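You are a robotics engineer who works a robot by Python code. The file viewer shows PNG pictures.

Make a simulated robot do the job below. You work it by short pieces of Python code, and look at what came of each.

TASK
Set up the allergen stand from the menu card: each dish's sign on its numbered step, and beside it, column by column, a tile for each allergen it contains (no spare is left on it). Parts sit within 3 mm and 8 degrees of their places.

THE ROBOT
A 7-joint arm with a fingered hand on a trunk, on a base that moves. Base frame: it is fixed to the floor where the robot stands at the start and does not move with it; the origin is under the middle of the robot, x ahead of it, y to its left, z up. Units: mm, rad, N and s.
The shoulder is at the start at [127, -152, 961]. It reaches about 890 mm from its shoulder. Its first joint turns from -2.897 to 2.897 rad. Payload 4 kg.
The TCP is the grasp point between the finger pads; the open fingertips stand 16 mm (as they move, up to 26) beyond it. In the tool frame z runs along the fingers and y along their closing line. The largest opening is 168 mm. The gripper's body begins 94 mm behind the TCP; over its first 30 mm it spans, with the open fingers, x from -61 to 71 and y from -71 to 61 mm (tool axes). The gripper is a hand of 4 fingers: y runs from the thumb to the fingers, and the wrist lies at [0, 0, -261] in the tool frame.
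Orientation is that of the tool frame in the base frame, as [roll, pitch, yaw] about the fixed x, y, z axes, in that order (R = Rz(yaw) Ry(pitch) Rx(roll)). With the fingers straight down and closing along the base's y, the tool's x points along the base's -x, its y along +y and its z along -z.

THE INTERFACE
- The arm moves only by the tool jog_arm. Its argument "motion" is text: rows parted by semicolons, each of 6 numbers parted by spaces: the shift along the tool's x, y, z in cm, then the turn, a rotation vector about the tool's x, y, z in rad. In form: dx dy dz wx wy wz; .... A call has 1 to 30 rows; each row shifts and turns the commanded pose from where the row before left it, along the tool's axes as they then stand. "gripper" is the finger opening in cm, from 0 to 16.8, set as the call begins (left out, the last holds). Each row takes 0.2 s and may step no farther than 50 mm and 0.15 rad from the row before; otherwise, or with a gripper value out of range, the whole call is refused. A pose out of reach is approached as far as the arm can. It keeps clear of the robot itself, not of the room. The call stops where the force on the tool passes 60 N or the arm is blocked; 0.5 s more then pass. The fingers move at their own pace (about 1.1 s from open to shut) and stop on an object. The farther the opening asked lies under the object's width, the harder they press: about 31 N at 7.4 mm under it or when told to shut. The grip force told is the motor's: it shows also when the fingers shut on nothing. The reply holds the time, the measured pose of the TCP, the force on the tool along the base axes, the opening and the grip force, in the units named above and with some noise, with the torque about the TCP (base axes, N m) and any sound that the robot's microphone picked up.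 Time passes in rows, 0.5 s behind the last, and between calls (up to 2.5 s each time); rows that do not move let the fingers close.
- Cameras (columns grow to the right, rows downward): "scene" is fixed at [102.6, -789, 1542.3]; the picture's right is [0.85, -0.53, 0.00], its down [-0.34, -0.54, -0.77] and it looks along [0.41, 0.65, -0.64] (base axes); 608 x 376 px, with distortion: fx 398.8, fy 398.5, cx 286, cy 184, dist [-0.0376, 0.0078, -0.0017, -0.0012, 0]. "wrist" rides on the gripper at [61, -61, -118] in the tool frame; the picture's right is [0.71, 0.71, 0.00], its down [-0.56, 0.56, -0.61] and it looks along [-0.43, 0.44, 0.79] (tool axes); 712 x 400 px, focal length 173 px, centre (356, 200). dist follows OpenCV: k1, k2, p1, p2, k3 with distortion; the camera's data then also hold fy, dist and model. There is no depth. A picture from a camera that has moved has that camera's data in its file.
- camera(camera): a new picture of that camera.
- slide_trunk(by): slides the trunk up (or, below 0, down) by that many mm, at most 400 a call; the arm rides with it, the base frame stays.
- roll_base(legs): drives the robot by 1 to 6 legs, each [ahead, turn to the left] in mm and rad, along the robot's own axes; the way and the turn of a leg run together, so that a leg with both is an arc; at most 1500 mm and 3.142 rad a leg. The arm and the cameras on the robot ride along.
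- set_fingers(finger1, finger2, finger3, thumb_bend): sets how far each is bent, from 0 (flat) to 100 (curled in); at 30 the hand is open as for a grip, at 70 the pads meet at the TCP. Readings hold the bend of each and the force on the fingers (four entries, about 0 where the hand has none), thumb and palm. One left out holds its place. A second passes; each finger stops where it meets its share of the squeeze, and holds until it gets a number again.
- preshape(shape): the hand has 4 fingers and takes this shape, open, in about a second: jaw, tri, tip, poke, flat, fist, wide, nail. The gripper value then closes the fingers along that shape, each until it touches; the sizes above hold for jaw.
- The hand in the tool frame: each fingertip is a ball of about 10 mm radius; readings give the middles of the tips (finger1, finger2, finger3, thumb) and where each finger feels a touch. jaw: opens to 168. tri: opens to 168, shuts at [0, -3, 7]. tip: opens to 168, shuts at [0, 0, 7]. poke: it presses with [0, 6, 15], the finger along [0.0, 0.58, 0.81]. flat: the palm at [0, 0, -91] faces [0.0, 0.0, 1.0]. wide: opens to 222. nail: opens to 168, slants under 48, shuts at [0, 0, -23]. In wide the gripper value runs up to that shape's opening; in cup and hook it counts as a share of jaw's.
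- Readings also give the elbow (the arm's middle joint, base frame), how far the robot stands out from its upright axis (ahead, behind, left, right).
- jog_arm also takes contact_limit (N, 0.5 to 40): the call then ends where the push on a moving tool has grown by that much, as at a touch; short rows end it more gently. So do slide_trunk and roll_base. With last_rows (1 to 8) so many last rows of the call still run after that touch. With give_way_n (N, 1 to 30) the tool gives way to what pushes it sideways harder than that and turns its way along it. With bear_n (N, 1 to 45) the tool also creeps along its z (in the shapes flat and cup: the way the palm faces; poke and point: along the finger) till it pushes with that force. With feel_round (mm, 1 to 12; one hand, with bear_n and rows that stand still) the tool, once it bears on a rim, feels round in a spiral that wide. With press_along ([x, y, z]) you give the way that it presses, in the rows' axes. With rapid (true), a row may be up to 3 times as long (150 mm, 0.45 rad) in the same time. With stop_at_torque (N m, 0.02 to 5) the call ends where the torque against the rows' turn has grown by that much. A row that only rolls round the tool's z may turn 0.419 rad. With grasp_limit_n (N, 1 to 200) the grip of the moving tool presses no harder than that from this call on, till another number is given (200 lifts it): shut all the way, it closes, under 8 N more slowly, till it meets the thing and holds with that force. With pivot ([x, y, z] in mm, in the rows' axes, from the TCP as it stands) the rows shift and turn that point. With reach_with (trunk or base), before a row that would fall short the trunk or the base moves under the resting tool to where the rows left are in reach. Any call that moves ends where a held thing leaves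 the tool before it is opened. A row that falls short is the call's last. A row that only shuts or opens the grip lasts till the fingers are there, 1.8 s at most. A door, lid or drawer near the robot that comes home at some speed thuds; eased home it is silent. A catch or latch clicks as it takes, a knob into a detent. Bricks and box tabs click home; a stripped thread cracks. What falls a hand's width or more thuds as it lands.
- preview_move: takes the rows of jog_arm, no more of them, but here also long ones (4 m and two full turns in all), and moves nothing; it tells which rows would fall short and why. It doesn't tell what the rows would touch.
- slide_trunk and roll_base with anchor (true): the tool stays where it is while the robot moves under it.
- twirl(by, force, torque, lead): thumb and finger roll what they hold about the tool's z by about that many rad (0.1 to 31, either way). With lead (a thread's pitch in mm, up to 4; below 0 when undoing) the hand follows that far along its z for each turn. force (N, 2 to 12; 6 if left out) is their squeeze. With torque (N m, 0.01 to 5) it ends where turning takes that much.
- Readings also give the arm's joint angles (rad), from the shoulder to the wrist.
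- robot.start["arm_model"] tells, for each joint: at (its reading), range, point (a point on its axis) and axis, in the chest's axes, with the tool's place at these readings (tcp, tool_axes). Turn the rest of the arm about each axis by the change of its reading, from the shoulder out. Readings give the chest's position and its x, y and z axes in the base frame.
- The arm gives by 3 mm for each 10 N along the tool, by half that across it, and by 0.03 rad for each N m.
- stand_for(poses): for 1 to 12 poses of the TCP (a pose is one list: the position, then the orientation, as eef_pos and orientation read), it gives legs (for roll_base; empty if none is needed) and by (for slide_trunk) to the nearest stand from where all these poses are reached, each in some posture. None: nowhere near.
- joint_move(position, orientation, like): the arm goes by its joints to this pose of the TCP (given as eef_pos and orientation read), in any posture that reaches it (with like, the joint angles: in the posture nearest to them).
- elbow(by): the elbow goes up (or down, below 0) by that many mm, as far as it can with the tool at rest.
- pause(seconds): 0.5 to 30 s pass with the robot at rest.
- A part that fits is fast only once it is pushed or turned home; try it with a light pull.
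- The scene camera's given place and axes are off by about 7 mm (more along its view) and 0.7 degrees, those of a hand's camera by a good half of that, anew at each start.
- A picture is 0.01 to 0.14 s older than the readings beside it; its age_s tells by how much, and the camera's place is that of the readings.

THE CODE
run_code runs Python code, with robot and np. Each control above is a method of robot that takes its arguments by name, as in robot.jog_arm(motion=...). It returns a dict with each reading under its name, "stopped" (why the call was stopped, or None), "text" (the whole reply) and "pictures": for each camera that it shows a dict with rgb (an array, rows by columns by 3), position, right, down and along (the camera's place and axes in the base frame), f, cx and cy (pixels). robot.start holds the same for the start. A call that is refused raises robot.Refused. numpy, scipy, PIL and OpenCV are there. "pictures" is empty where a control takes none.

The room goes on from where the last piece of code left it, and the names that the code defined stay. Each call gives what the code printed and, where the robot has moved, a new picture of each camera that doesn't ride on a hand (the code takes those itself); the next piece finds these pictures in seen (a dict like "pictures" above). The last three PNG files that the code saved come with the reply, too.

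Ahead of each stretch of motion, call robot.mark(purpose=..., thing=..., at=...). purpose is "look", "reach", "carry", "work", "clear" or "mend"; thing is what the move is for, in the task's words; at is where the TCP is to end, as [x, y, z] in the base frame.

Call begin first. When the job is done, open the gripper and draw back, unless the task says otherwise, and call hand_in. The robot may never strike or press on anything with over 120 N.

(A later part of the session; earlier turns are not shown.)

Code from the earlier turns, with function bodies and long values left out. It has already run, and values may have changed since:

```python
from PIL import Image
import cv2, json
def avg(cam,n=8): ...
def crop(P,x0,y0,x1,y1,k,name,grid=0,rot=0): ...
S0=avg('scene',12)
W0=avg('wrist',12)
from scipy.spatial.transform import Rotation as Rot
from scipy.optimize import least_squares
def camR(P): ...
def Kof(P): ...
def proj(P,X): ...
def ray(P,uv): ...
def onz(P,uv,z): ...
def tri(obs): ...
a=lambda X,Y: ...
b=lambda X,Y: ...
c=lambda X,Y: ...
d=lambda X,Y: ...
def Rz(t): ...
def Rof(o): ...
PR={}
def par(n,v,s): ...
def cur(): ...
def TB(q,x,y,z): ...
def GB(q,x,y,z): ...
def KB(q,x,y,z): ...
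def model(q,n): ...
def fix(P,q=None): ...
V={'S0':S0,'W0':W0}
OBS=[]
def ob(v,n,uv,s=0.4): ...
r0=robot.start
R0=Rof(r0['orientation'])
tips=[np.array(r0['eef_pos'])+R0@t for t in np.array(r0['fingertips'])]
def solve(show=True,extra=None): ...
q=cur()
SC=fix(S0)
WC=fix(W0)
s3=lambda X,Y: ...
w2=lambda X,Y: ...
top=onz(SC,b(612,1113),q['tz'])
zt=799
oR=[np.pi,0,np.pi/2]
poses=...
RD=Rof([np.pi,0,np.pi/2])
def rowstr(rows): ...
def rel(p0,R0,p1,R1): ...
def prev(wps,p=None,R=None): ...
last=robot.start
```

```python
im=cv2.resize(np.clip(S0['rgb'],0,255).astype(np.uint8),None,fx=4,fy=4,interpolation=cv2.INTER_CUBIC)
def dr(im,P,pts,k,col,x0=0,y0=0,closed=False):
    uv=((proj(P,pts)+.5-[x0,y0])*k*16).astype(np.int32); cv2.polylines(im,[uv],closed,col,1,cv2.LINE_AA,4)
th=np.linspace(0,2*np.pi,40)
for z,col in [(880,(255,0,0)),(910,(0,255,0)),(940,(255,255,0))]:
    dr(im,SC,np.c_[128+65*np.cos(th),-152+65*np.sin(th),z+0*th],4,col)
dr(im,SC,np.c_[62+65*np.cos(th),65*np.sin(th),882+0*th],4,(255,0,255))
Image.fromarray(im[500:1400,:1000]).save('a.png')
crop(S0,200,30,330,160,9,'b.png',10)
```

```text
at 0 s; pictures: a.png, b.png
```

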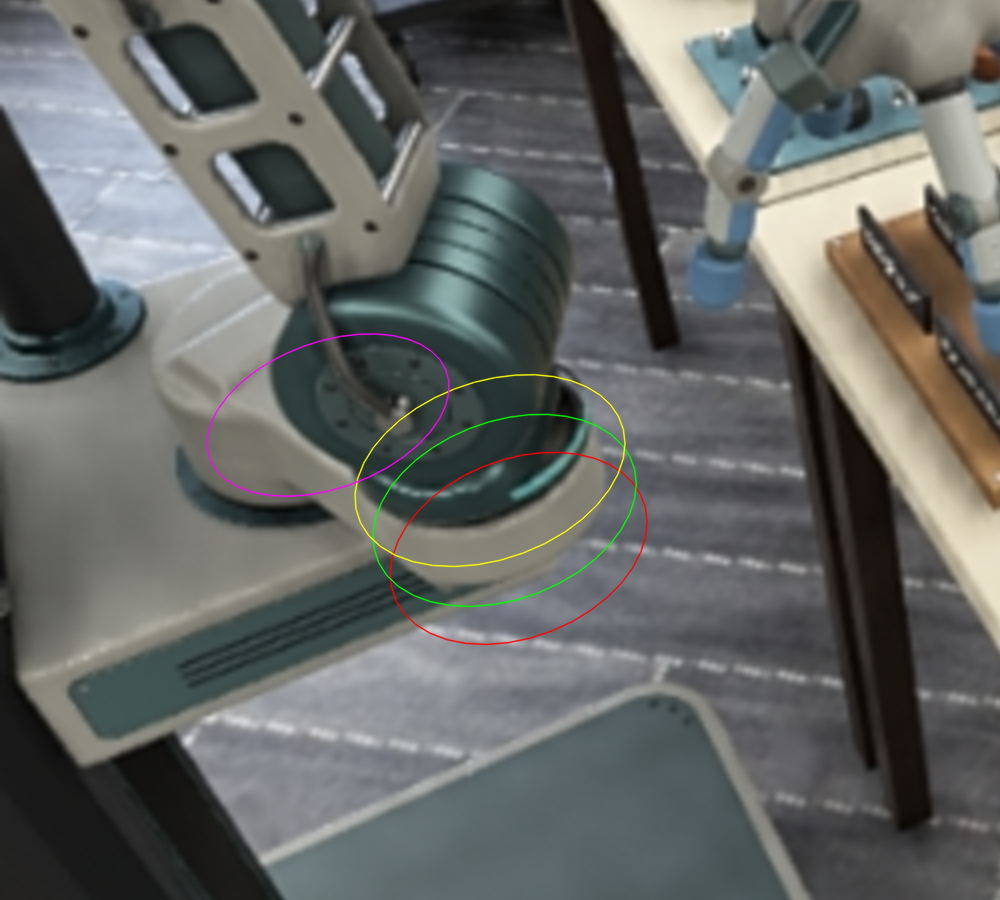

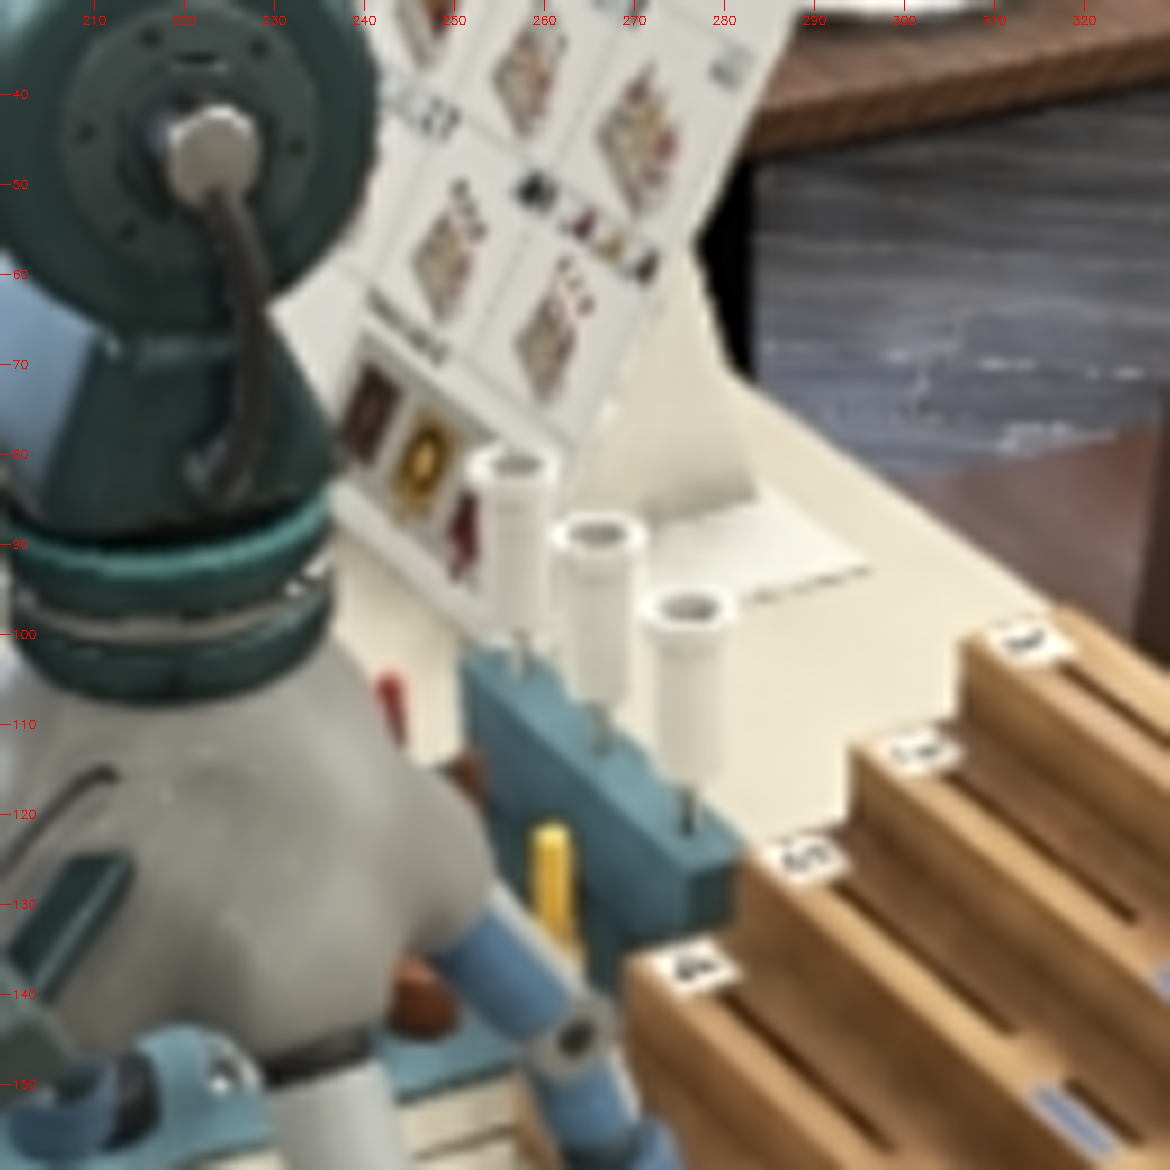

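```python
LOG=[]
def keep(r,show=True):
    global last
    last=r; LOG.append({k:v for k,v in r.items() if k!='pictures'})
    if show: print('t',r['time_s'],'p',r['eef_pos'],'o',r['orientation'],'F',r['ft_force'],'w',r['width'],'gf',r['gripper_force'],'ff',r['finger forces'],'STOP' if r['stopped'] else '',r['stopped'] or '', [l for l in r['text'].split('\n') if 'sound' in l.lower() or 'heard' in l.lower()] or '')
    return r
def pose(): return np.array(last['eef_pos'],float),Rof(last['orientation'])
def plan(wps,R1=None,vmax=42,rmax=0.13,acc=16,rad=25,p0=None,R0=None,vend=None,rspan=(0,1)):
    if p0 is None: p0,R0=pose()
    R1=R0 if R1 is None else R1
    P=[np.array(p0,float)]+[np.array(w,float) for w in wps]
    pts=[P[0]]
    for i in range(1,len(P)-1):
        u=P[i-1]-P[i]; v=P[i+1]-P[i]; lu,lv=np.linalg.norm(u),np.linalg.norm(v)
        A=P[i]+u/lu*min(rad,lu*.5); B=P[i]+v/lv*min(rad,lv*.5)
        for t in np.linspace(0,1,9): pts.append((1-t)**2*A+2*t*(1-t)*P[i]+t*t*B)
    pts.append(P[-1]); pts=np.array(pts)
    s=np.r_[0,np.cumsum(np.linalg.norm(np.diff(pts,axis=0),axis=1))]; L=max(s[-1],1e-6)
    rv=Rot.from_matrix(R0.T@R1).as_rotvec(); ang=np.linalg.norm(rv)
    if ang>1e-3: vmax=min(vmax,max(L*(rspan[1]-rspan[0])*rmax/ang,1e-3))
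    acc=min(acc,vmax*.6)
    n=1
    while True:
        i=np.arange(n); v=np.minimum(vmax,np.minimum((i+.7)*acc,(n-1-i+.5)*(vend or acc)))
        if v.sum()>=L: break
        n+=1
    ss=np.cumsum(v)/v.sum()*L
    rows=[];p,R=P[0],R0
    for x in ss:
        p2=np.array([np.interp(x,s,pts[:,k]) for k in range(3)]); f=np.clip((x/L-rspan[0])/(rspan[1]-rspan[0]),0,1)
        R2=R0@Rot.from_rotvec(rv*f).as_matrix()
        rows.append(rel(p,R,p2,R2)); p,R=p2,R2
    return rows
def go(wps,R1=None,kw={},show=True,**k):
    rows=plan(wps,R1,**k)
    assert len(rows)<=30,len(rows)
    return keep(robot.jog_arm(motion=rowstr(rows),**kw),show)
robot.mark(purpose='reach',thing='PECAN ROLL sign',at=[412,-125,838])
keep(robot.roll_base(legs=[[100,0]])); print(last['robot x, y, heading'])
keep(robot.preshape(shape='tip')); print(last['text'])
ps=[robot.camera(camera='wrist')['pictures']['wrist'] for _ in range(4)]
for p in ps: print(p['position'],p['along']*1000)
W1=avg('wrist',8); S1=avg('scene',8)
crop(W1,0,0,712,400,2,'w.png'); crop(S1,150,60,420,330,5,'s.png',20)
```

```text
t 1.4 p [436.1, -228.9, 1071.7] o [3.141, -0.001, -3.14] F [0.3, -0.6, -0.6] w 167.8 gf 0.1 ff [0.0, 0.1, 0.1, 0.0, 0.1, 0.0]   
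[100.5, 3.3, 0.0]
t 2.2 p [434.7, -228.9, 1071.9] o [3.141, -0.001, -3.14] F [-0.9, 1.1, 0.1] w 167.8 gf 0.1 ff [0.0, 0.0, 0.1, 0.0, 0.0, 0.0]   
time_s: 2.2
eef_pos: [434.7, -228.9, 1071.9]
orientation: [3.141, -0.001, -3.14]
ft_force: [-0.9, 1.1, 0.1]
torque: [-0.01, 0.0, 0.0]
width: 167.8
gripper_force: 0.1
shape: tip
bend: [7.0, 30.0, 7.0, 30.0]
finger forces: [0.0, 0.0, 0.1, 0.0, 0.0, 0.0]
fingertips: [[122.4, -0.4, -9.9], [-0.3, 92.6, 6.5], [-121.9, 0.0, -9.8], [-0.2, -92.8, 6.8]]
joint angles: [1.157, -0.675, -0.37, 1.943, -0.382, 1.569, -1.67]
elbow: [170.6, -125.6, 1298.8]
trunk travel left (down, up): [-525.0, 65.0]
robot x, y, heading: [100.2, 3.3, 0.0]
stands out: [470.0, 255.0, 267.0, 334.0]
chest position: [99.5, -0.6, 1039.7]
chest axes: [[1.0, 0.0, 0.0], [0.0, 1.0, 0.0], [0.0, 0.0, 1.0]]
[ 372.4 -290.  1191.2] [ 433.9  435.7 -788.6]
[ 372.4 -290.  1191.2] [ 433.9  435.7 -788.6]
[ 372.4 -290.  1191.2] [ 433.9  435.7 -788.6]
[ 372.4 -290.  1191.2] [ 433.9  435.7 -788.6]
at 2 s; pictures: scene, w.png, s.png
```

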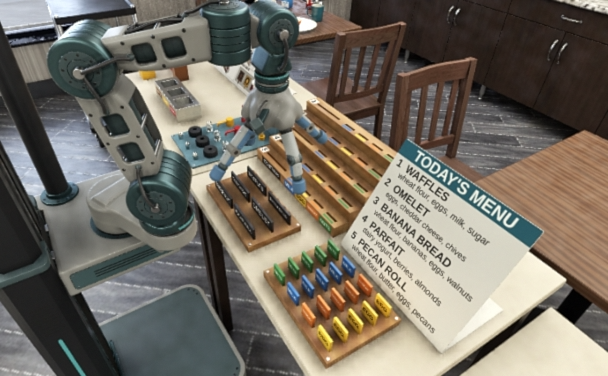

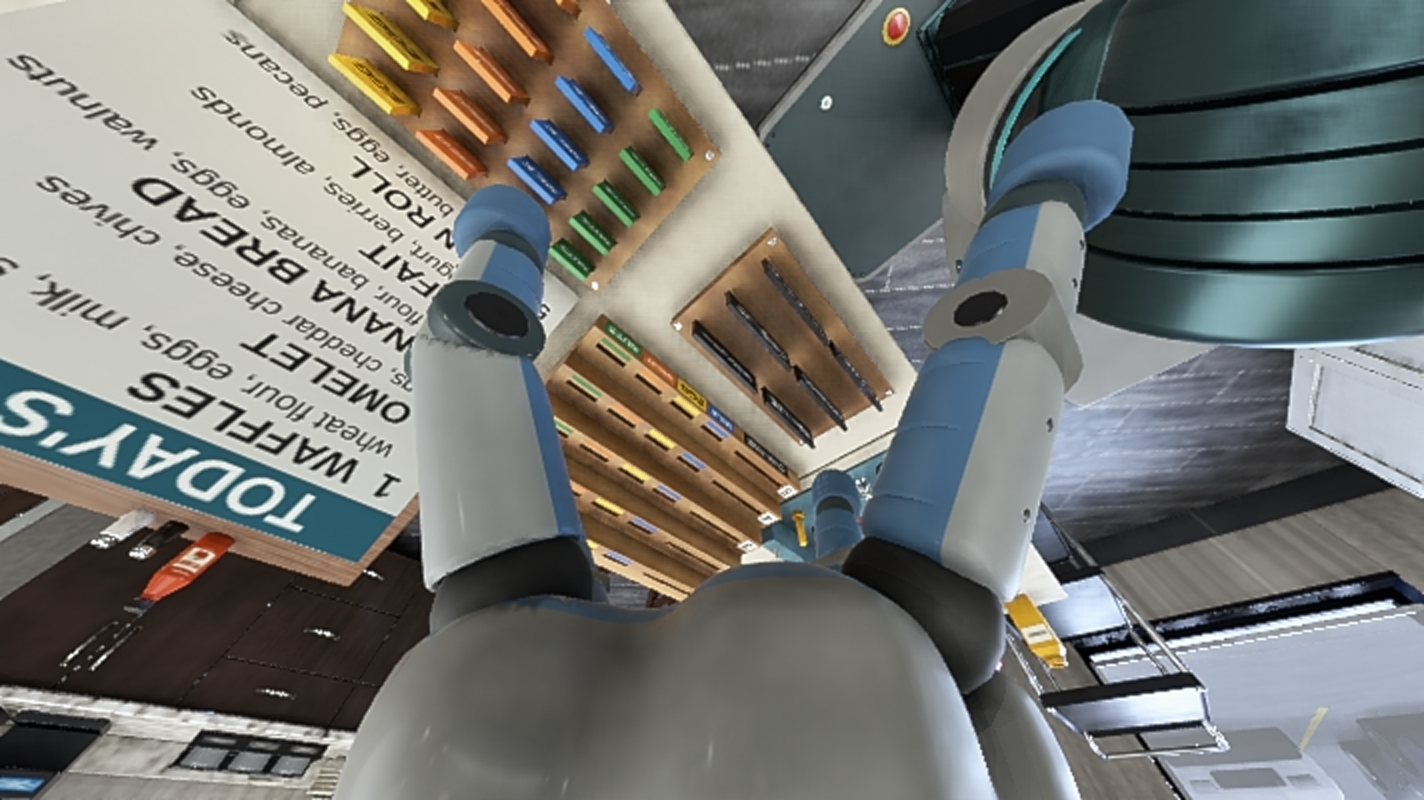

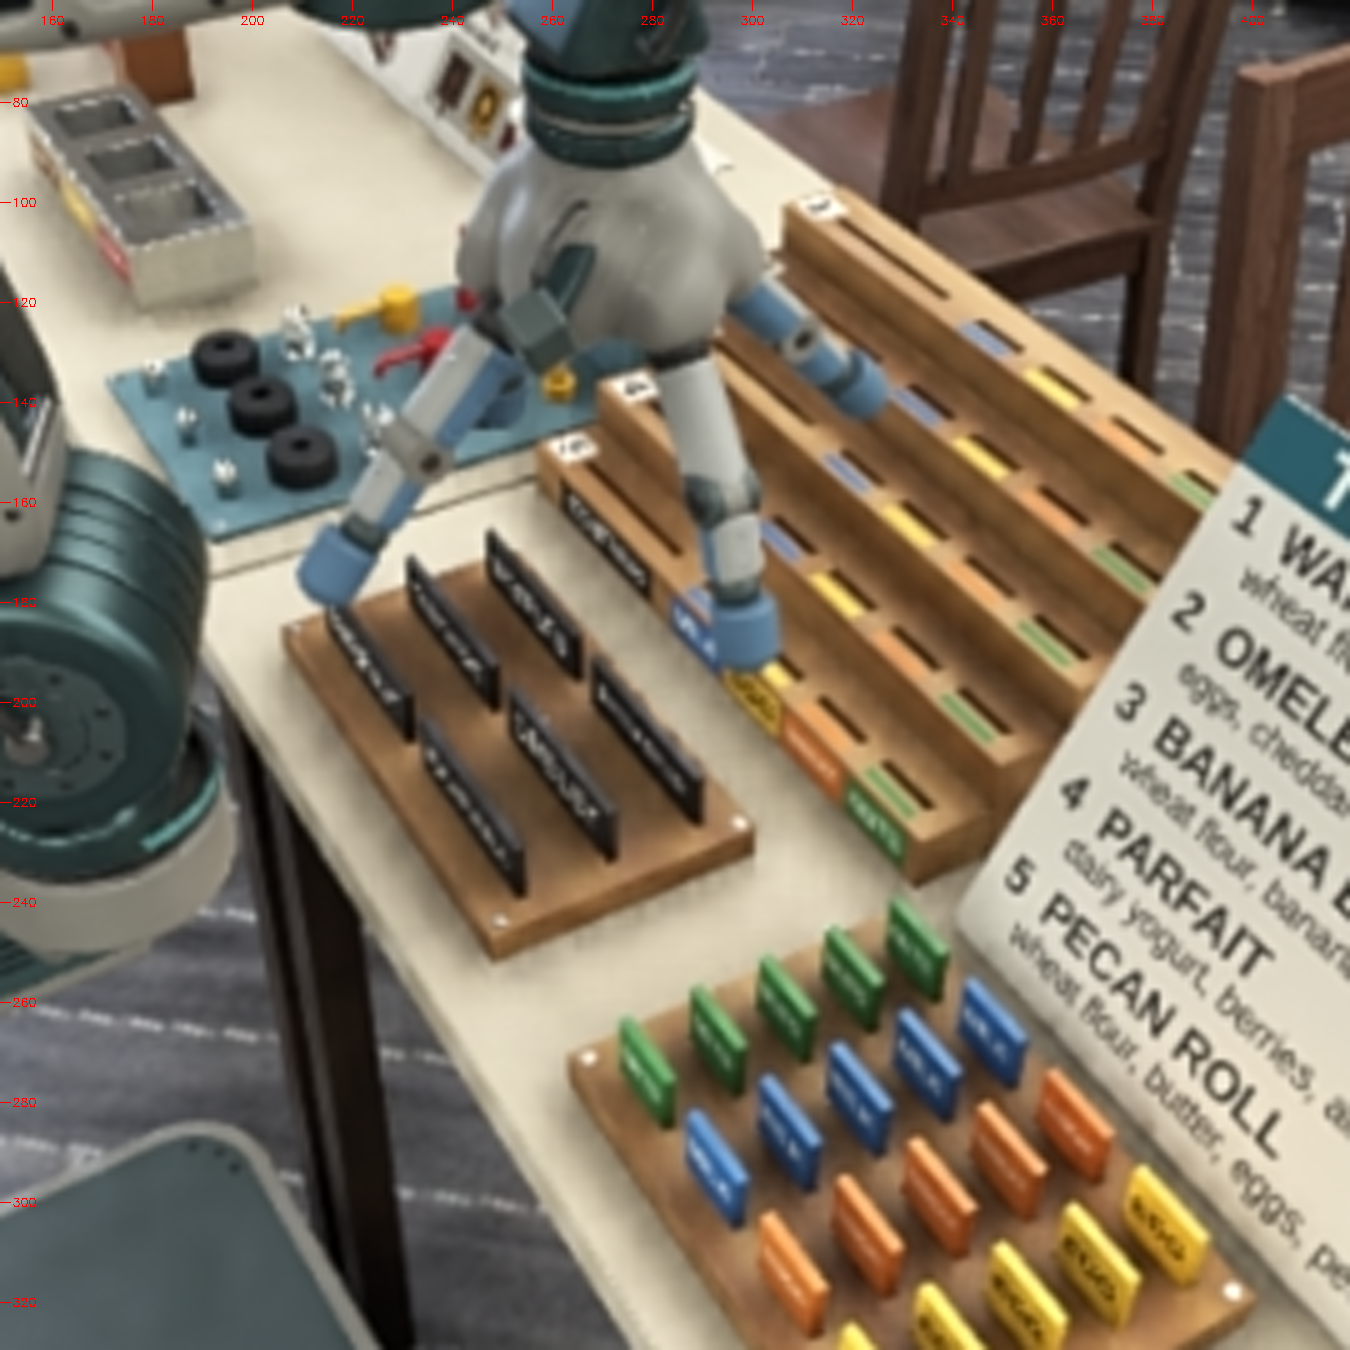

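```python
def RT(yaw): return Rz(yaw)@RD
rows=plan([[414,-125,915]],RT(-0.03),rspan=(0,.85))
print(len(rows),robot.preview_move(motion=rowstr(rows))['text'])
keep(robot.jog_arm(motion=rowstr(rows),gripper=2.2)); print(last['text'])
W2=avg('wrist',8); S2=avg('scene',8); print(W2['position'])
crop(W2,0,0,712,400,2,'w.png'); crop(S2,170,60,390,280,6,'s.png',20); crop(W2,236,90,476,310,6,'c.png',20,rot=2)
```

```text
16 every row is in reach
fingertips at the last pose, as now bent (base frame): [[418.0, -3.0, 928.0], [508.0, -128.0, 910.0], [411.0, -247.0, 928.0], [322.0, -122.0, 909.0]]
t 6.9 p [413.1, -124.9, 916.3] o [3.139, 0.005, 1.54] F [0.1, -0.3, 0.2] w 22.4 gf 0.1 ff [0.0, 0.0, 0.0, 0.0, 0.0, 0.0]   
time_s: 6.9
eef_pos: [413.1, -124.9, 916.3]
orientation: [3.139, 0.005, 1.54]
ft_force: [0.1, -0.3, 0.2]
torque: [0.01, 0.01, 0.03]
width: 22.4
gripper_force: 0.1
shape: tip
bend: [5.0, 65.0, 5.0, 65.0]
finger forces: [0.0, 0.0, 0.0, 0.0, 0.0, 0.0]
fingertips: [[124.2, 0.2, -11.5], [-0.7, 20.6, 7.0], [-123.3, 0.1, -11.9], [-0.5, -20.3, 5.7]]
joint angles: [1.339, -1.518, -0.291, 2.443, 0.009, 0.991, 0.202]
elbow: [161.9, -170.9, 1303.1]
joints allow a turn about the tool's z of: [2.793, -3.142]
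trunk travel left (down, up): [-525.0, 65.0]
robot x, y, heading: [100.2, 3.3, 0.0]
stands out: [384.0, 255.0, 267.0, 267.0]
chest position: [100.4, -0.2, 1041.1]
chest axes: [[1.0, 0.0, 0.0001], [0.0, 1.0, 0.0], [-0.0001, 0.0, 1.0]]
[ 354.   -61.8 1033. ]
at 7 s; pictures: scene, w.png, s.png, c.png
```

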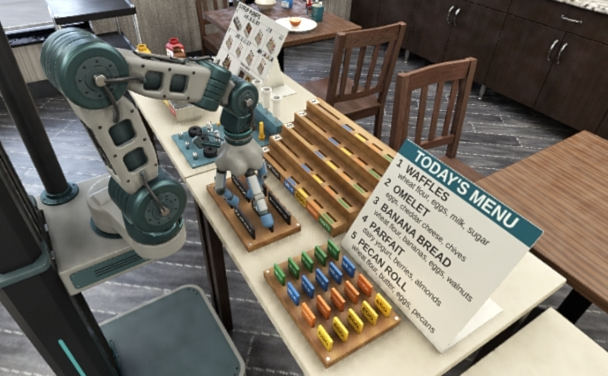

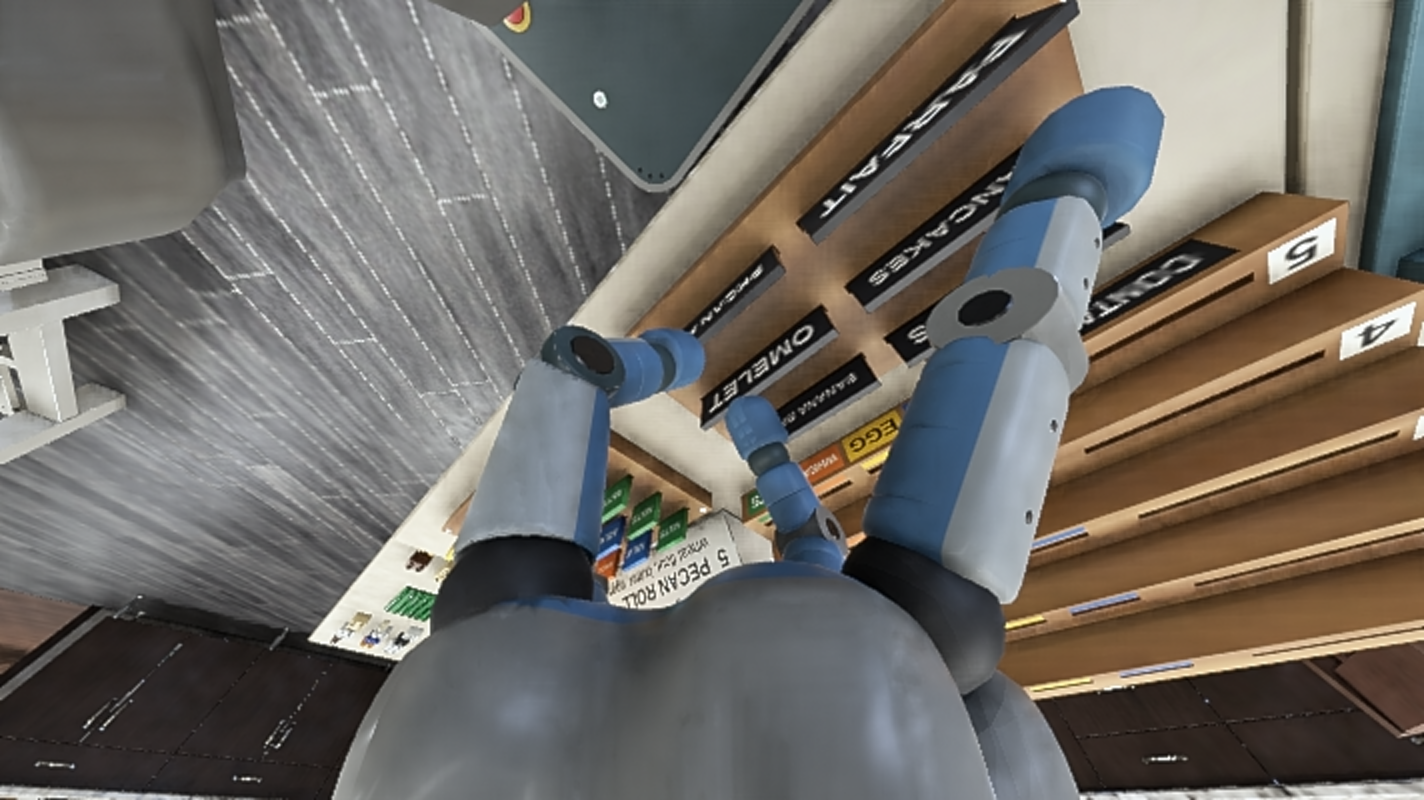

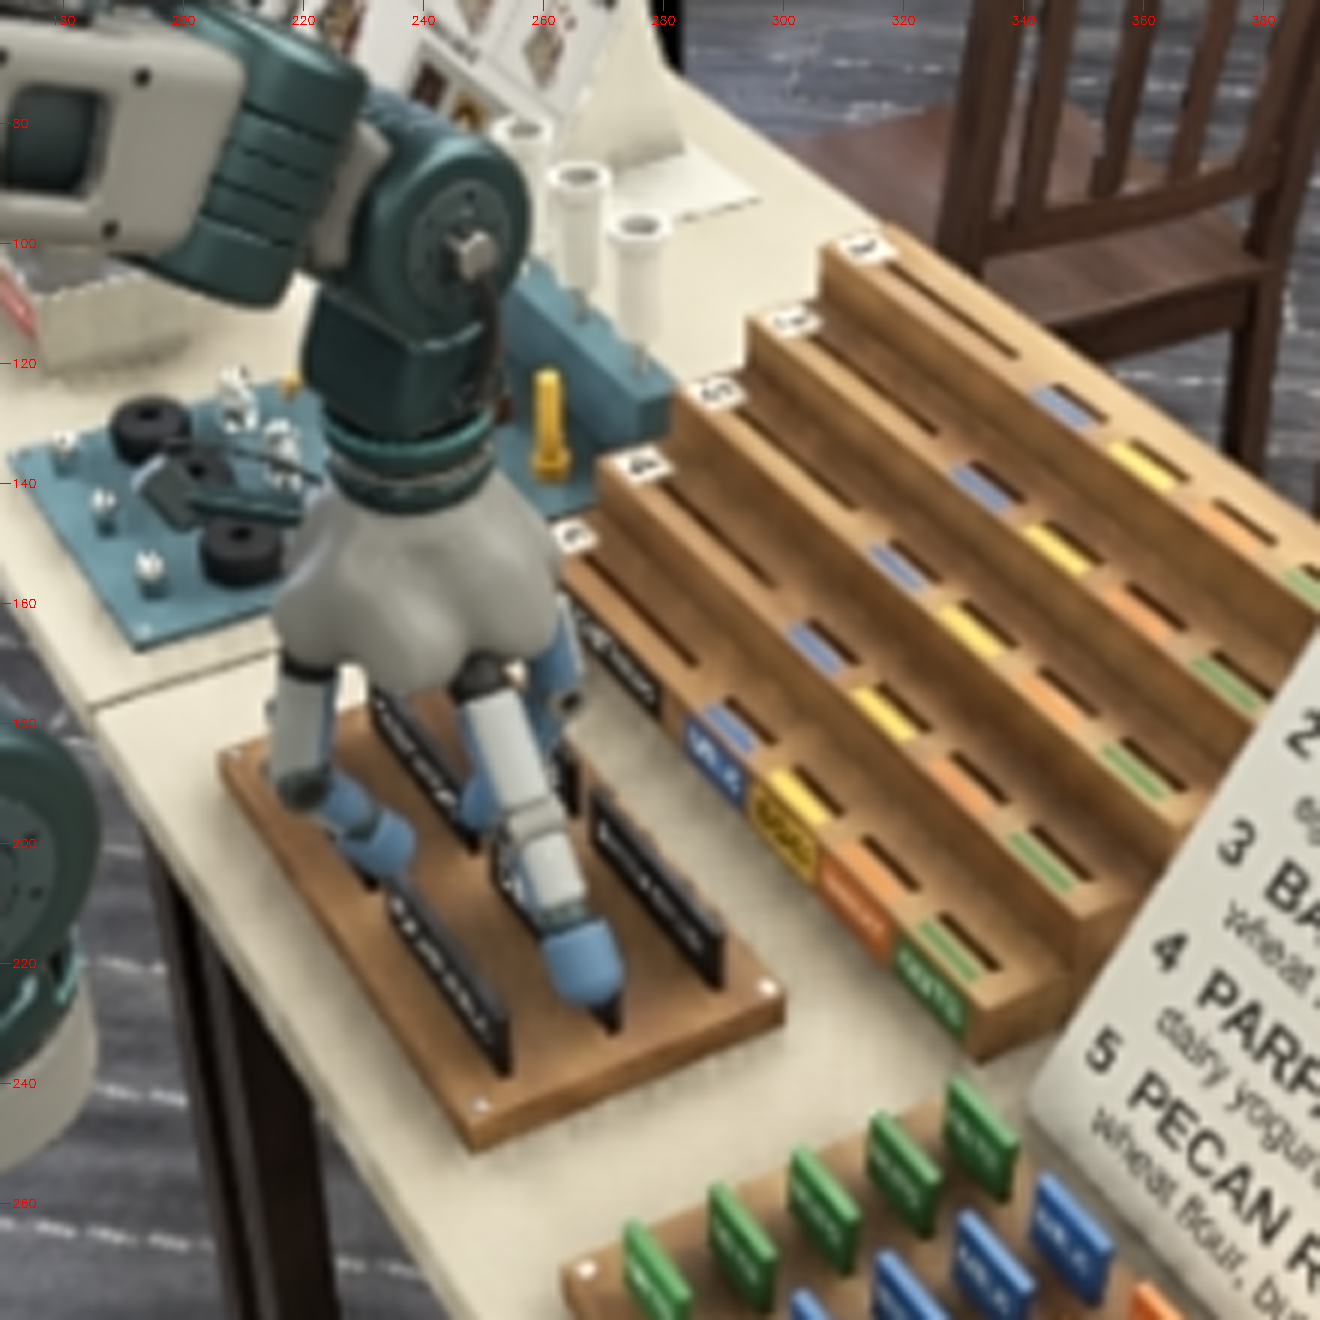

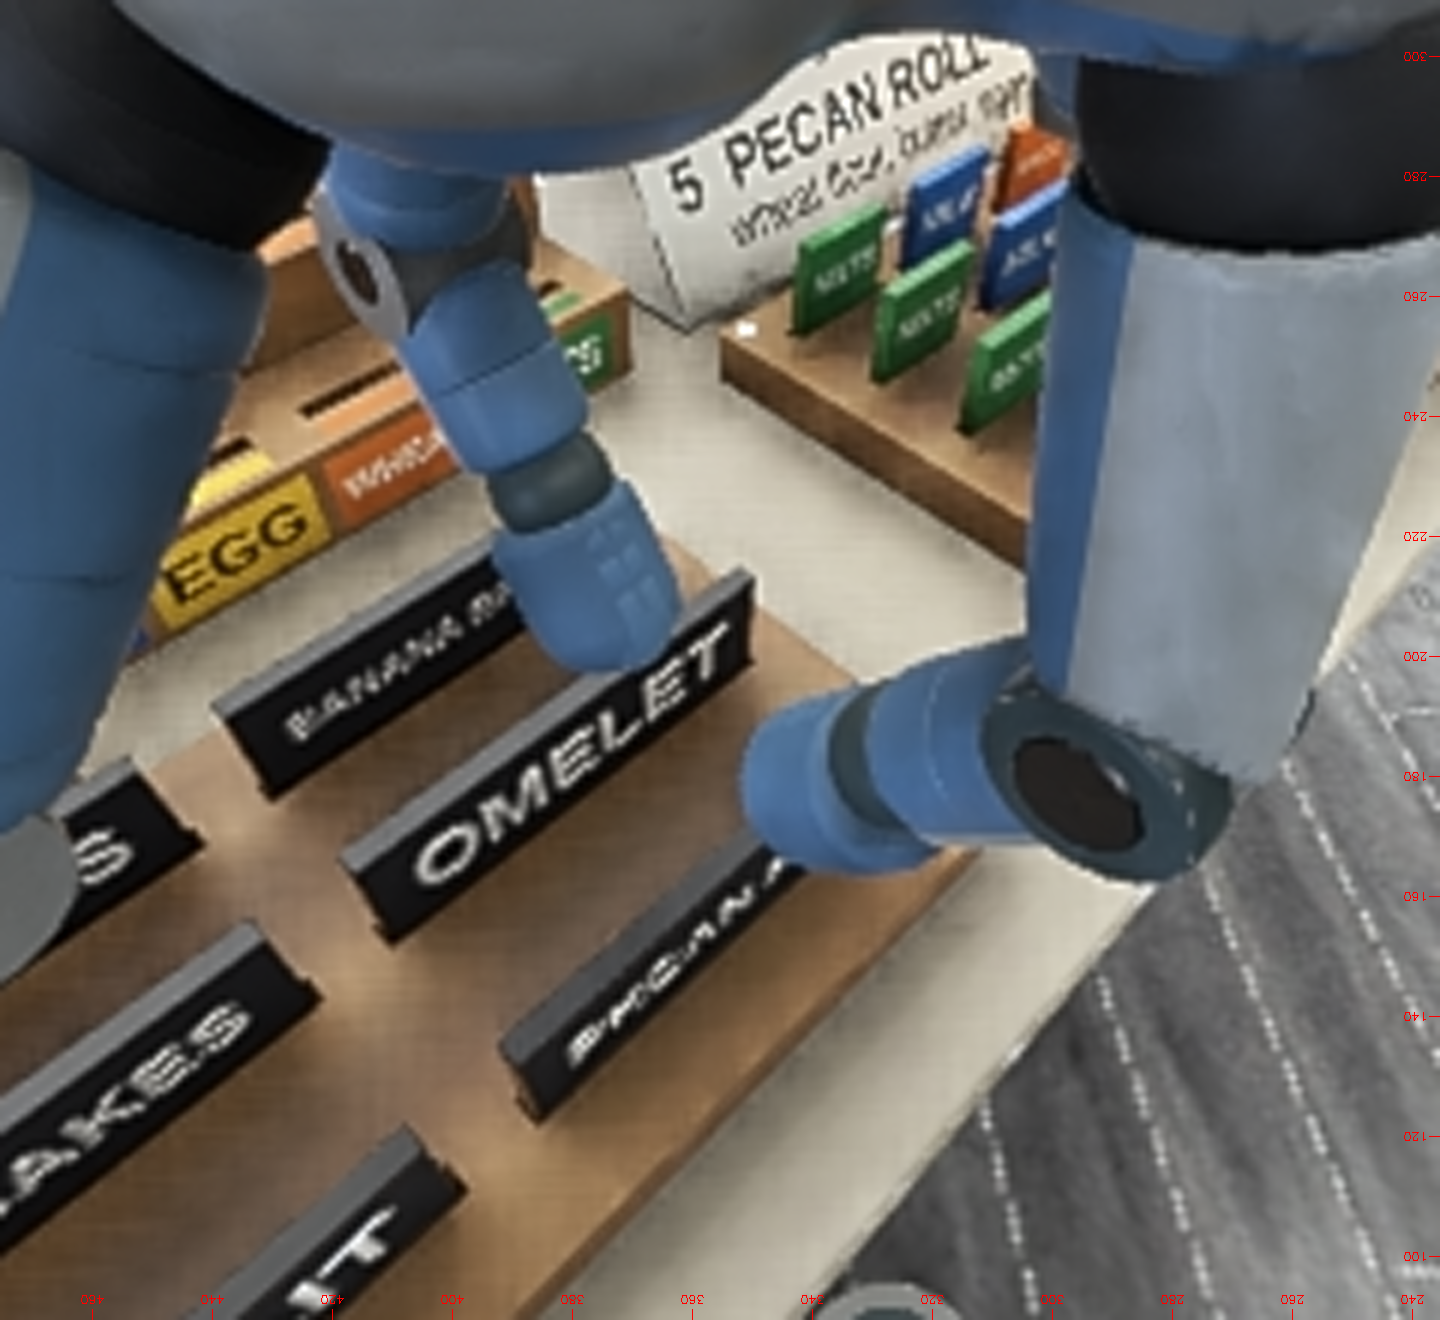

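```python
for n,v,s in [('gt',6,2),('ksw',8,3),('kbt',14,3),('tma',7,5),('tmb',7,5),('gma',7,5),('gmb',7,5),('klx',-9.5,4),('klw',8,3),('kll',40,5)]: par(n,v,s)
ZT=799
def rect(f,x0,x1,y0,y1,z): 
    c=[f(x0,y0,z),f(x1,y0,z),f(x1,y1,z),f(x0,y1,z)]; return [(c[i],c[(i+1)%4]) for i in range(4)]
GONE=set(); PLACED=set()
def sloty(q,col): return (q['ksy'],q['ksl']) if col<0 else (-col*q['kpy'],q['ktl'])
def edges(q):
    E={}
    Rt,Rg,Rk=Rz(q['tyaw']),Rz(q['gyaw']),Rz(q['kyaw'])
    ot,og,ok=TB(q,0,0,0),GB(q,0,0,0),KB(q,0,0,0)
    T=lambda *v: ot+Rt@v; G=lambda *v: og+Rg@v; K=lambda *v: ok+Rk@v
    def add(n,es):
        for i,e in enumerate(es): E[n+(i,)]=e
    add(('tb',),rect(T,-q['ta']-q['tma'],q['ta']+q['tma'],-q['tb']-q['tmb'],q['tb']+q['tmb'],0))
    add(('gb',),rect(G,-q['ga']-q['gma'],q['ga']+q['gma'],-q['gb']-q['gmb'],q['gb']+q['gmb'],0))
    for cl in range(4):
        for r in range(5):
            x=q['tox']+(r-2)*q['tpx']; y=(1.5-cl)*q['tpy']
            add(('tile',cl,r),rect(T,x-q['tt']/2,x+q['tt']/2,y-q['tw']/2,y+q['tw']/2,q['th']))
            add(('tilev',cl,r),[(T(x+sx*q['tt']/2,y+sy*q['tw']/2,3),T(x+sx*q['tt']/2,y+sy*q['tw']/2,q['th'])) for sx in (-1,1) for sy in (-1,1)])
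    for cl in range(2):
        for r in range(3):
            x=q['gox']+(r-1)*q['gpx']; y=(.5-cl)*q['gpy']
            add(('sign',cl,r),rect(G,x-q['gt']/2,x+q['gt']/2,y-q['gw']/2,y+q['gw']/2,q['gh']))
            add(('signv',cl,r),[(G(x+sx*q['gt']/2,y+sy*q['gw']/2,3),G(x+sx*q['gt']/2,y+sy*q['gw']/2,q['gh'])) for sx in (-1,1) for sy in (-1,1)])
    for st in range(1,6):
        k=5-st; x=k*q['kdx']; z=k*q['kdz']
        es=rect(K,x+q['kfx'],x+q['kfx']+q['kdx'],q['kry'],q['kly'],z)
        add(('step',st),[es[0],es[2],es[3]])
        for cl in range(-1,4):
            y,l=sloty(q,cl)
            add(('slot',st,cl),rect(K,x-q['ksw']/2,x+q['ksw']/2,y-l/2,y+l/2,z))
            if cl>=0: add(('lab',st,cl),rect(K,x+q['klx']-q['klw']/2,x+q['klx']+q['klw']/2,y-q['kll']/2,y+q['kll']/2,z))
    return E
def boxes(q):
    B=[]
    for cl in range(4):
        for r in range(5):
            if ('tile',cl,r) not in GONE: B.append((TB(q,q['tox']+(r-2)*q['tpx'],(1.5-cl)*q['tpy'],q['th']/2),q['tyaw'],np.array([q['tt'],q['tw'],q['th']])/2))
    for cl in range(2):
        for r in range(3):
            if ('sign',cl,r) not in GONE: B.append((GB(q,q['gox']+(r-1)*q['gpx'],(.5-cl)*q['gpy'],q['gh']/2),q['gyaw'],np.array([q['gt'],q['gw'],q['gh']])/2))
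    for st in range(1,6):
        k=5-st; B.append((KB(q,k*q['kdx']+q['kfx']+q['kdx']/2,(q['kry']+q['kly'])/2,k*q['kdz']/2-15),q['kyaw'],np.array([q['kdx'],q['kly']-q['kry'],k*q['kdz']+30])/2))
    for st,cl in PLACED:
        k=5-st; y,l=sloty(q,cl); B.append((KB(q,k*q['kdx'],y,k*q['kdz']+16),q['kyaw'],np.array([8,l,32])/2))
    return B
def visible(P,X,q,B=None):
    o=P['position']; D=X-o; vis=np.ones(len(X),bool)
    for cc,yaw,h in (B or boxes(q)):
        R=Rz(yaw); oo=R.T@(o-cc); dd=D@R; dd=np.where(np.abs(dd)<1e-9,1e-9,dd); h=h-0.25
        t1=(-h-oo)/dd; t2=(h-oo)/dd; tn=np.minimum(t1,t2).max(1); tf=np.maximum(t1,t2).min(1)
        vis&=~((tn<tf)&(tn<1)&(tf>0))
    # menu card
    A=np.array([582,-300,799.]);u=np.array([-4,-325,0.]);v=np.array([166,6,259.]);n=np.cross(u,v)
    t=((A-o)@n)/(D@n); Y=o+D*t[:,None]-A; su=Y@u/(u@u); sv=Y@v/(v@v)
    vis&=~((t>0)&(t<1)&(su>-.02)&(su<1)&(sv>0)&(sv<1.02))
    vis&=(D@P['along']>20)
    return vis
def overlay(P,name,box=None,k=2,rot=0,q=None,extra=None,kinds=None):
    q=q or cur(); C=fix(P,q) if not P.get('fixed') else P; H,Wd=P['rgb'].shape[:2]; x0,y0,x1,y1=box or (0,0,Wd,H)
    im=cv2.resize(np.clip(P['rgb'],0,255).astype(np.uint8)[y0:y1,x0:x1],None,fx=k,fy=k,interpolation=cv2.INTER_CUBIC)
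    B=boxes(q); pts=[]
    for n,(A,Bb) in edges(q).items():
        if (n[0].rstrip('v'),)+n[1:3] in GONE: continue
        if kinds and n[0] not in kinds: continue
        m=max(3,int(np.linalg.norm(Bb-A)/2.5)); pts.append(A+np.linspace(0,1,m)[:,None]*(Bb-A))
    X=np.vstack(pts); X=X[visible(C,X,q,B)]
    for uv in (proj(C,X)+.5-[x0,y0])*k-.5:
        if abs(uv).max()<5000: cv2.circle(im,(int(uv[0]*16),int(uv[1]*16)),12,(255,0,255),-1,cv2.LINE_AA,4)
    if extra is not None:
        for uv in (proj(C,extra)+.5-[x0,y0])*k-.5:
            if abs(uv).max()<5000: cv2.circle(im,(int(uv[0]*16),int(uv[1]*16)),14,(0,255,0),-1,cv2.LINE_AA,4)
    Image.fromarray(np.rot90(im,rot)).save(name)
overlay(W2,'w.png',(290,0,712,360),4)
overlay(W1,'c.png',(160,0,460,310),4)
```

```text
at 7 s; pictures: w.png, c.png
```

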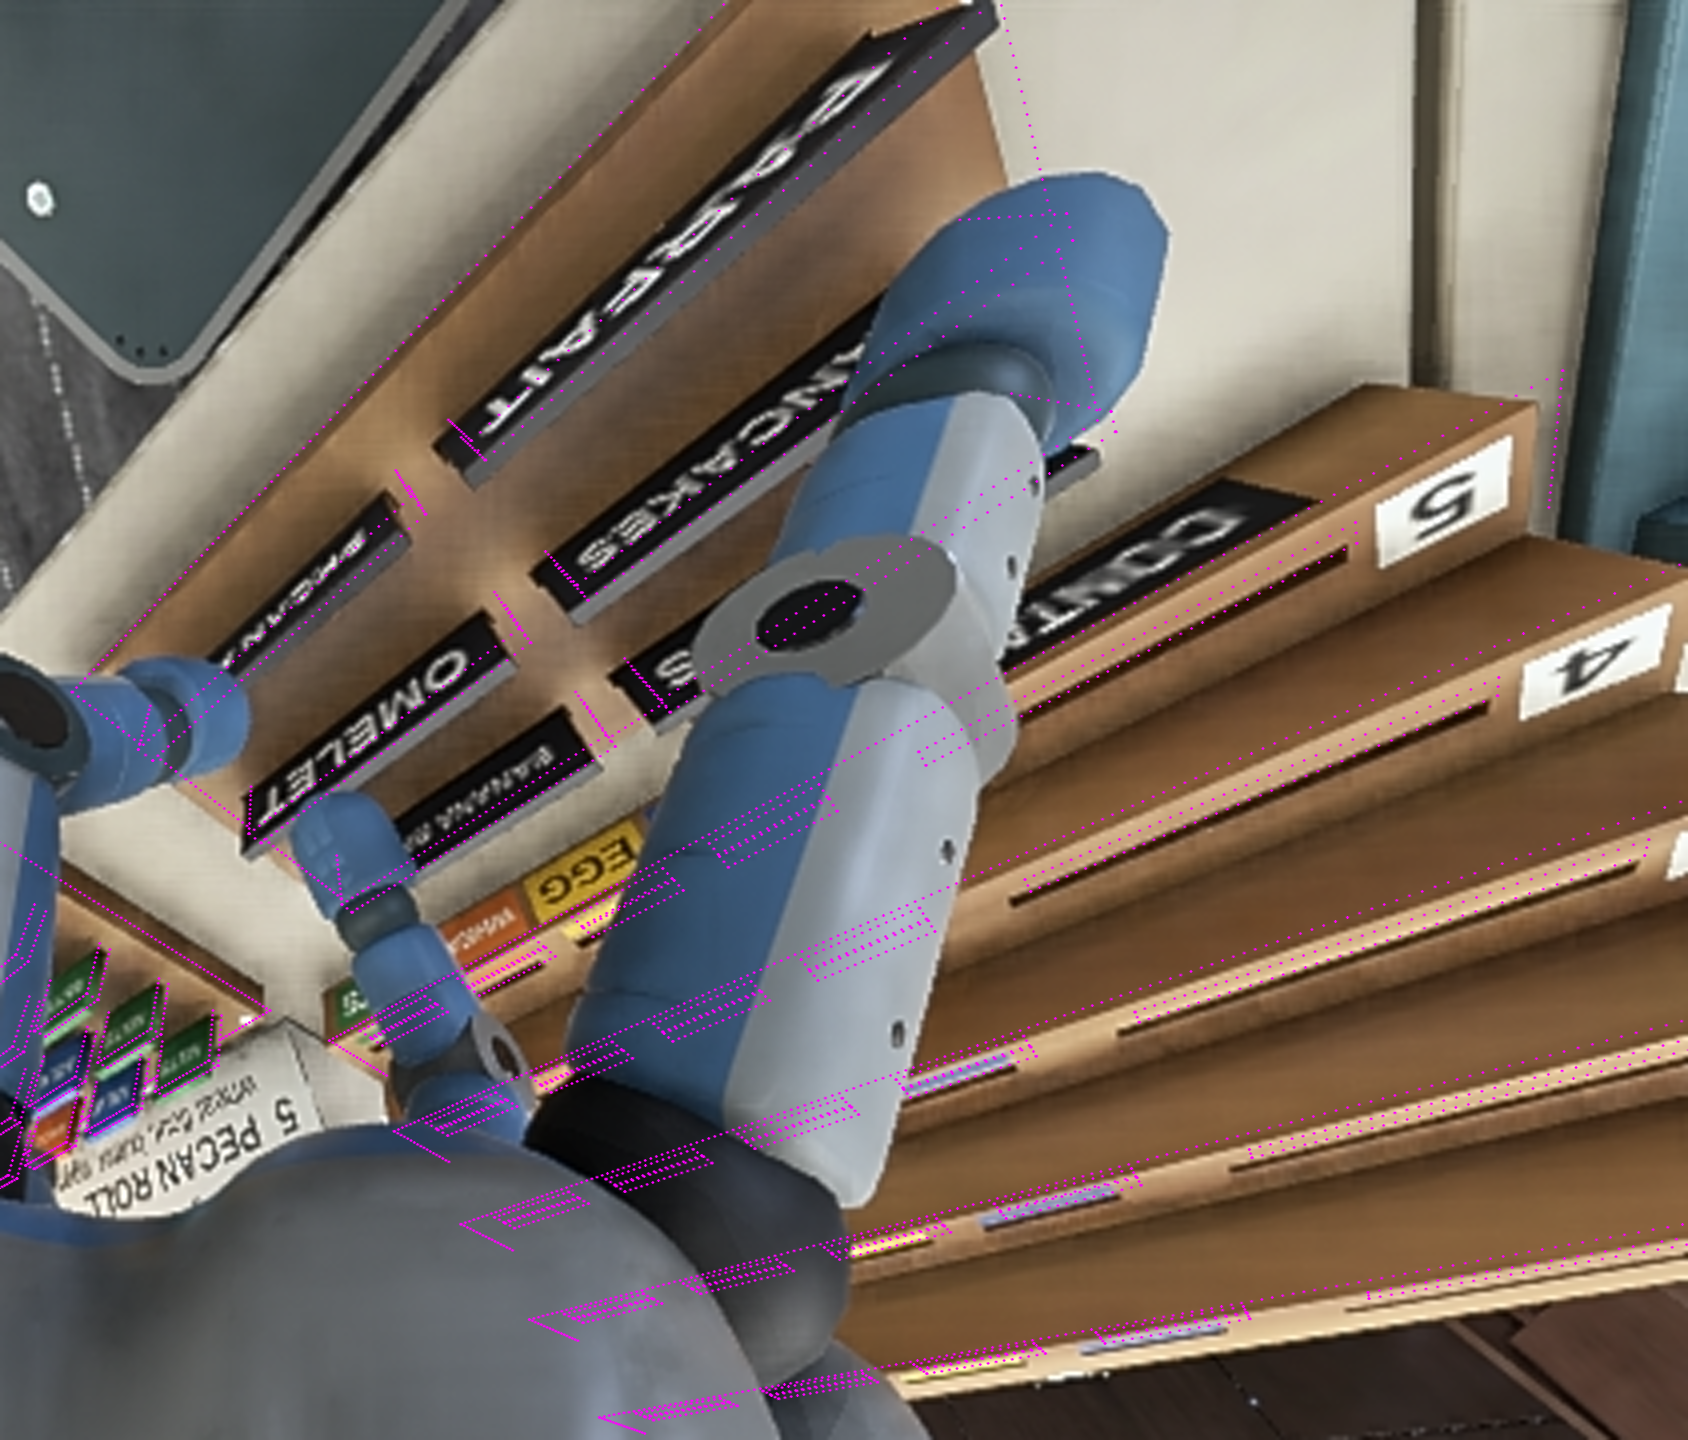

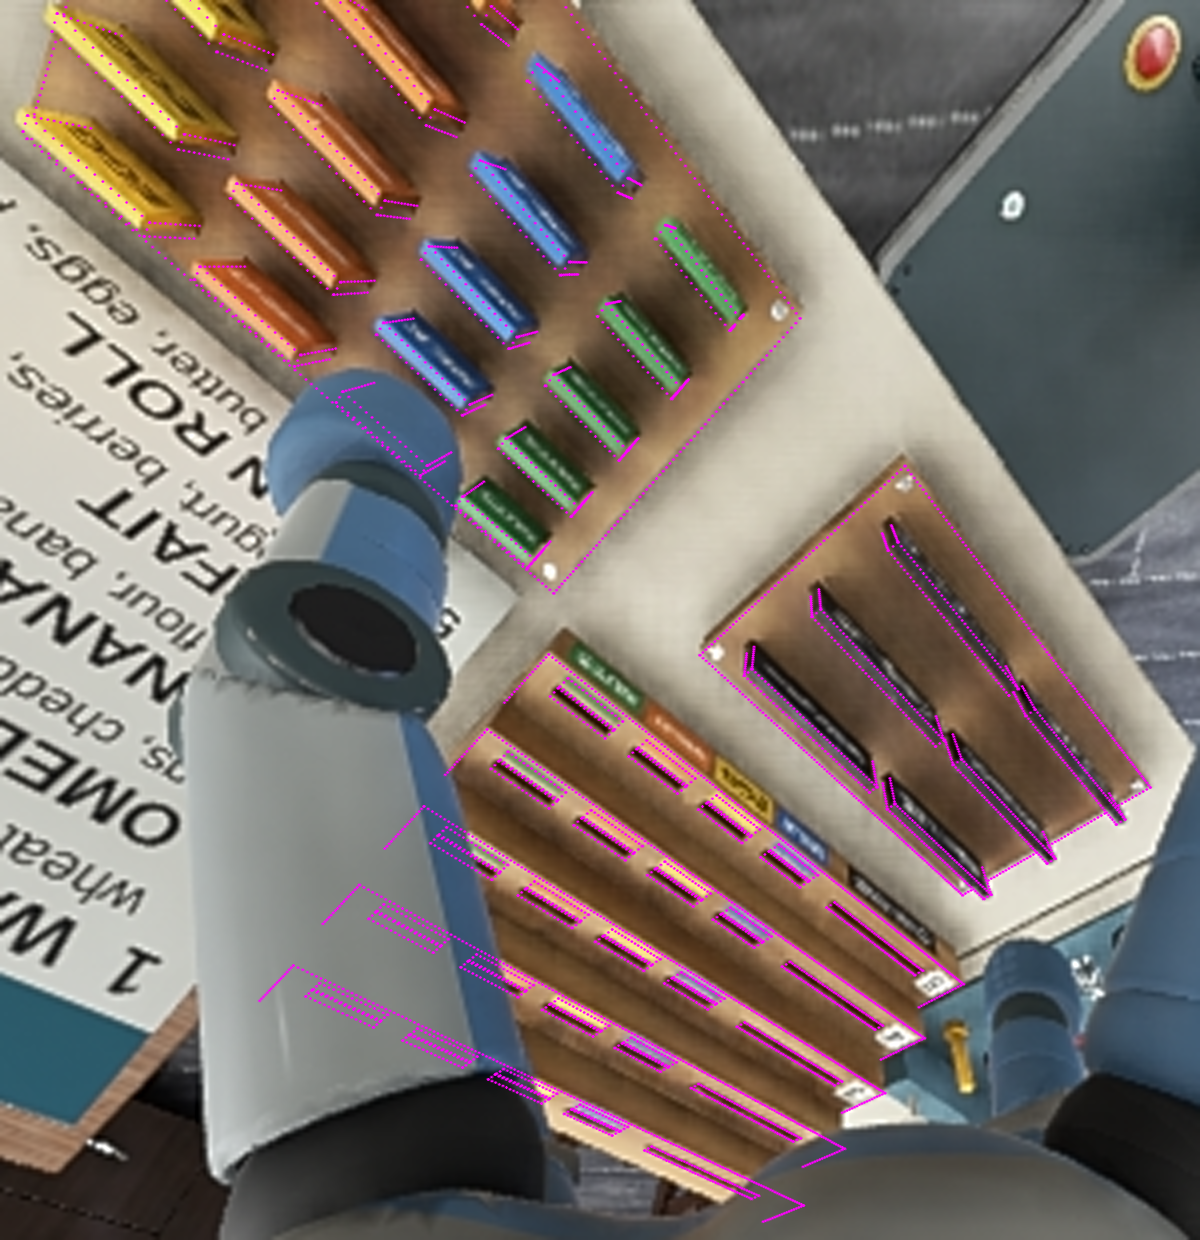

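```python
def addview(n,P,st=0.8,sr=0.0015):
    P['name']=n; V[n]=P
    if 'dist' not in P:
        for i in range(3): par(f'{n}t{i}',0,st); par(f'{n}r{i}',0,sr)
def fix(P,q=None):
    q=q or cur(); Q=dict(P); R=camR(P)
    pre='s' if 'dist' in P else 'w'
    t=np.array([q[pre+'t0'],q[pre+'t1'],q[pre+'t2']]); r=np.array([q[pre+'r0'],q[pre+'r1'],q[pre+'r2']])
    n=P.get('name')
    if n and n+'t0' in q:
        t=t+[q[n+f't{i}'] for i in range(3)]; r=r+[q[n+f'r{i}'] for i in range(3)]
    Q['position']=P['position']+R.T@t
    Q['right'],Q['down'],Q['along']=Rot.from_rotvec(r).as_matrix()@R
    Q['fixed']=True
    return Q
addview('W0',W0); addview('W1',W1); addview('W2',W2); addview('S1',S1); addview('S2',S2)
e=lambda X,Y:(290+X/4-.5,Y/4-.5); f_=lambda X,Y:(160+X/4-.5,Y/4-.5)
for n,uv in [(('sign',0,0,-1),(467,482)),(('sign',0,0,1),(997,14)),(('sign',1,0,1),(407,537)),(('sign',0,1,-1),(572,618)),(('sign',1,1,1),(513,664)),(('sign',1,1,-1),(245,856)),(('sign',1,2,1),(599,763)),(('sign',0,2,-1),(655,730)),(('sign',0,2,1),(1100,455)),
   (('slot',5,-1,1),(1349,553)),(('slot',4,-1,1),(1490,708)),(('slot',4,-1,-1),(1010,902)),(('slot',3,-1,1),(1638,868)),(('slot',3,-1,-1),(1118,1034)),(('slot',2,-1,-1),(1229,1169)),(('slot',1,-1,-1),(1347,1309)),(('num',5),(1444,501)),(('num',4),(1594,663)),(('kc',5,1),(1536,403)),(('tdot',1,1),(246,1021)),(('kc',5,-1),(330,1041))]: ob('W2',n,e(*uv),.7)
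for n,uv in [(('tdot',-1,1),(779,311)),(('tdot',1,1),(549,572)),(('gdot',-1,-1),(904,483)),(('gdot',1,-1),(716,653)),(('gdot',-1,1),(1137,786)),(('num',5),(932,984)),(('num',4),(892,1038))]: ob('W1',n,f_(*uv),.5)
solve()
overlay(W2,'w.png',(290,0,712,360),4)
```

```text
st0=-2.025±3.5; sr0=-0.009426±0.0032; wt0=-0.9126±1.3; wr0=-0.002134±0.0023; st1=2.55±2.6; sr1=-0.01688±0.004; wt1=-6.394±1.5; wr1=0.006359±0.0038; st2=10.42±4.9; sr2=0.003064±0.0043; wt2=-2.511±2.1; wr2=0.006111±0.0043; tx=464.6±1.4; ty=-407±1.4; tyaw=-0.03728±0.0053; tz=818.5±2.5; ta=84.84±0.62; tb=117.7±0.79; tpx=35.81±0.26; tpy=57.88±0.4; th=30.64±1.1; tw=39.74±0.45; tt=6±2; tox=0.1465±0.69; gx=462±1.3; gy=-67.55±1.1; gyaw=-0.03551±0.0055; ga=67.73±0.57; gb=127.7±0.84; gpx=49.37±0.46; gpy=127.7±1; gw=109.2±0.87; gh=31.16±0.97; gox=-0.04988±0.72; gdz=0.08023±0.83; kx=610.1±1.9; ky=-56.47±1.8; kyaw=-0.02457±0.0061; kz=830.8±2.6; kdx=44.96±0.42; kdz=30.09±0.31; kpy=58.48±0.5; ksy=103.5±1.1; ksl=110.8±0.85; ktl=40.29±2.2; kny=177.3±1.4; knx=-0.5351±0.83; kfx=-18.4±0.89; kry=-209.7±2.1; kly=192.6±1.5; gt=6±2; ksw=8±3; kbt=14±3; tma=7±5; tmb=7±5; gma=7±5; gmb=7±5; klx=-9.5±4; klw=8±3; kll=40±5; W0t0=-0.1212±0.68; W0r0=-0.0008422±0.0013; W0t1=-0.2707±0.69; W0r1=0.0007878±0.0014; W0t2=-0.3431±0.72; W0r2=-0.0007073±0.0014; W1t0=0.1505±0.7; W1r0=7.964e-05±0.0014; W1t1=0.1191±0.71; W1r1=-0.0004327±0.0014; W1t2=0.3851±0.73; W1r2=0.0005093±0.0014; W2t0=-0.06531±0.77; W2r0=0.0006491±0.0015; W2t1=-0.05171±0.77; W2r1=-6.78e-05±0.0014; W2t2=-0.1353±0.74; W2r2=0.0004484±0.0014
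rms 0.45378295988623046
at 7 s; pictures: w.png
```

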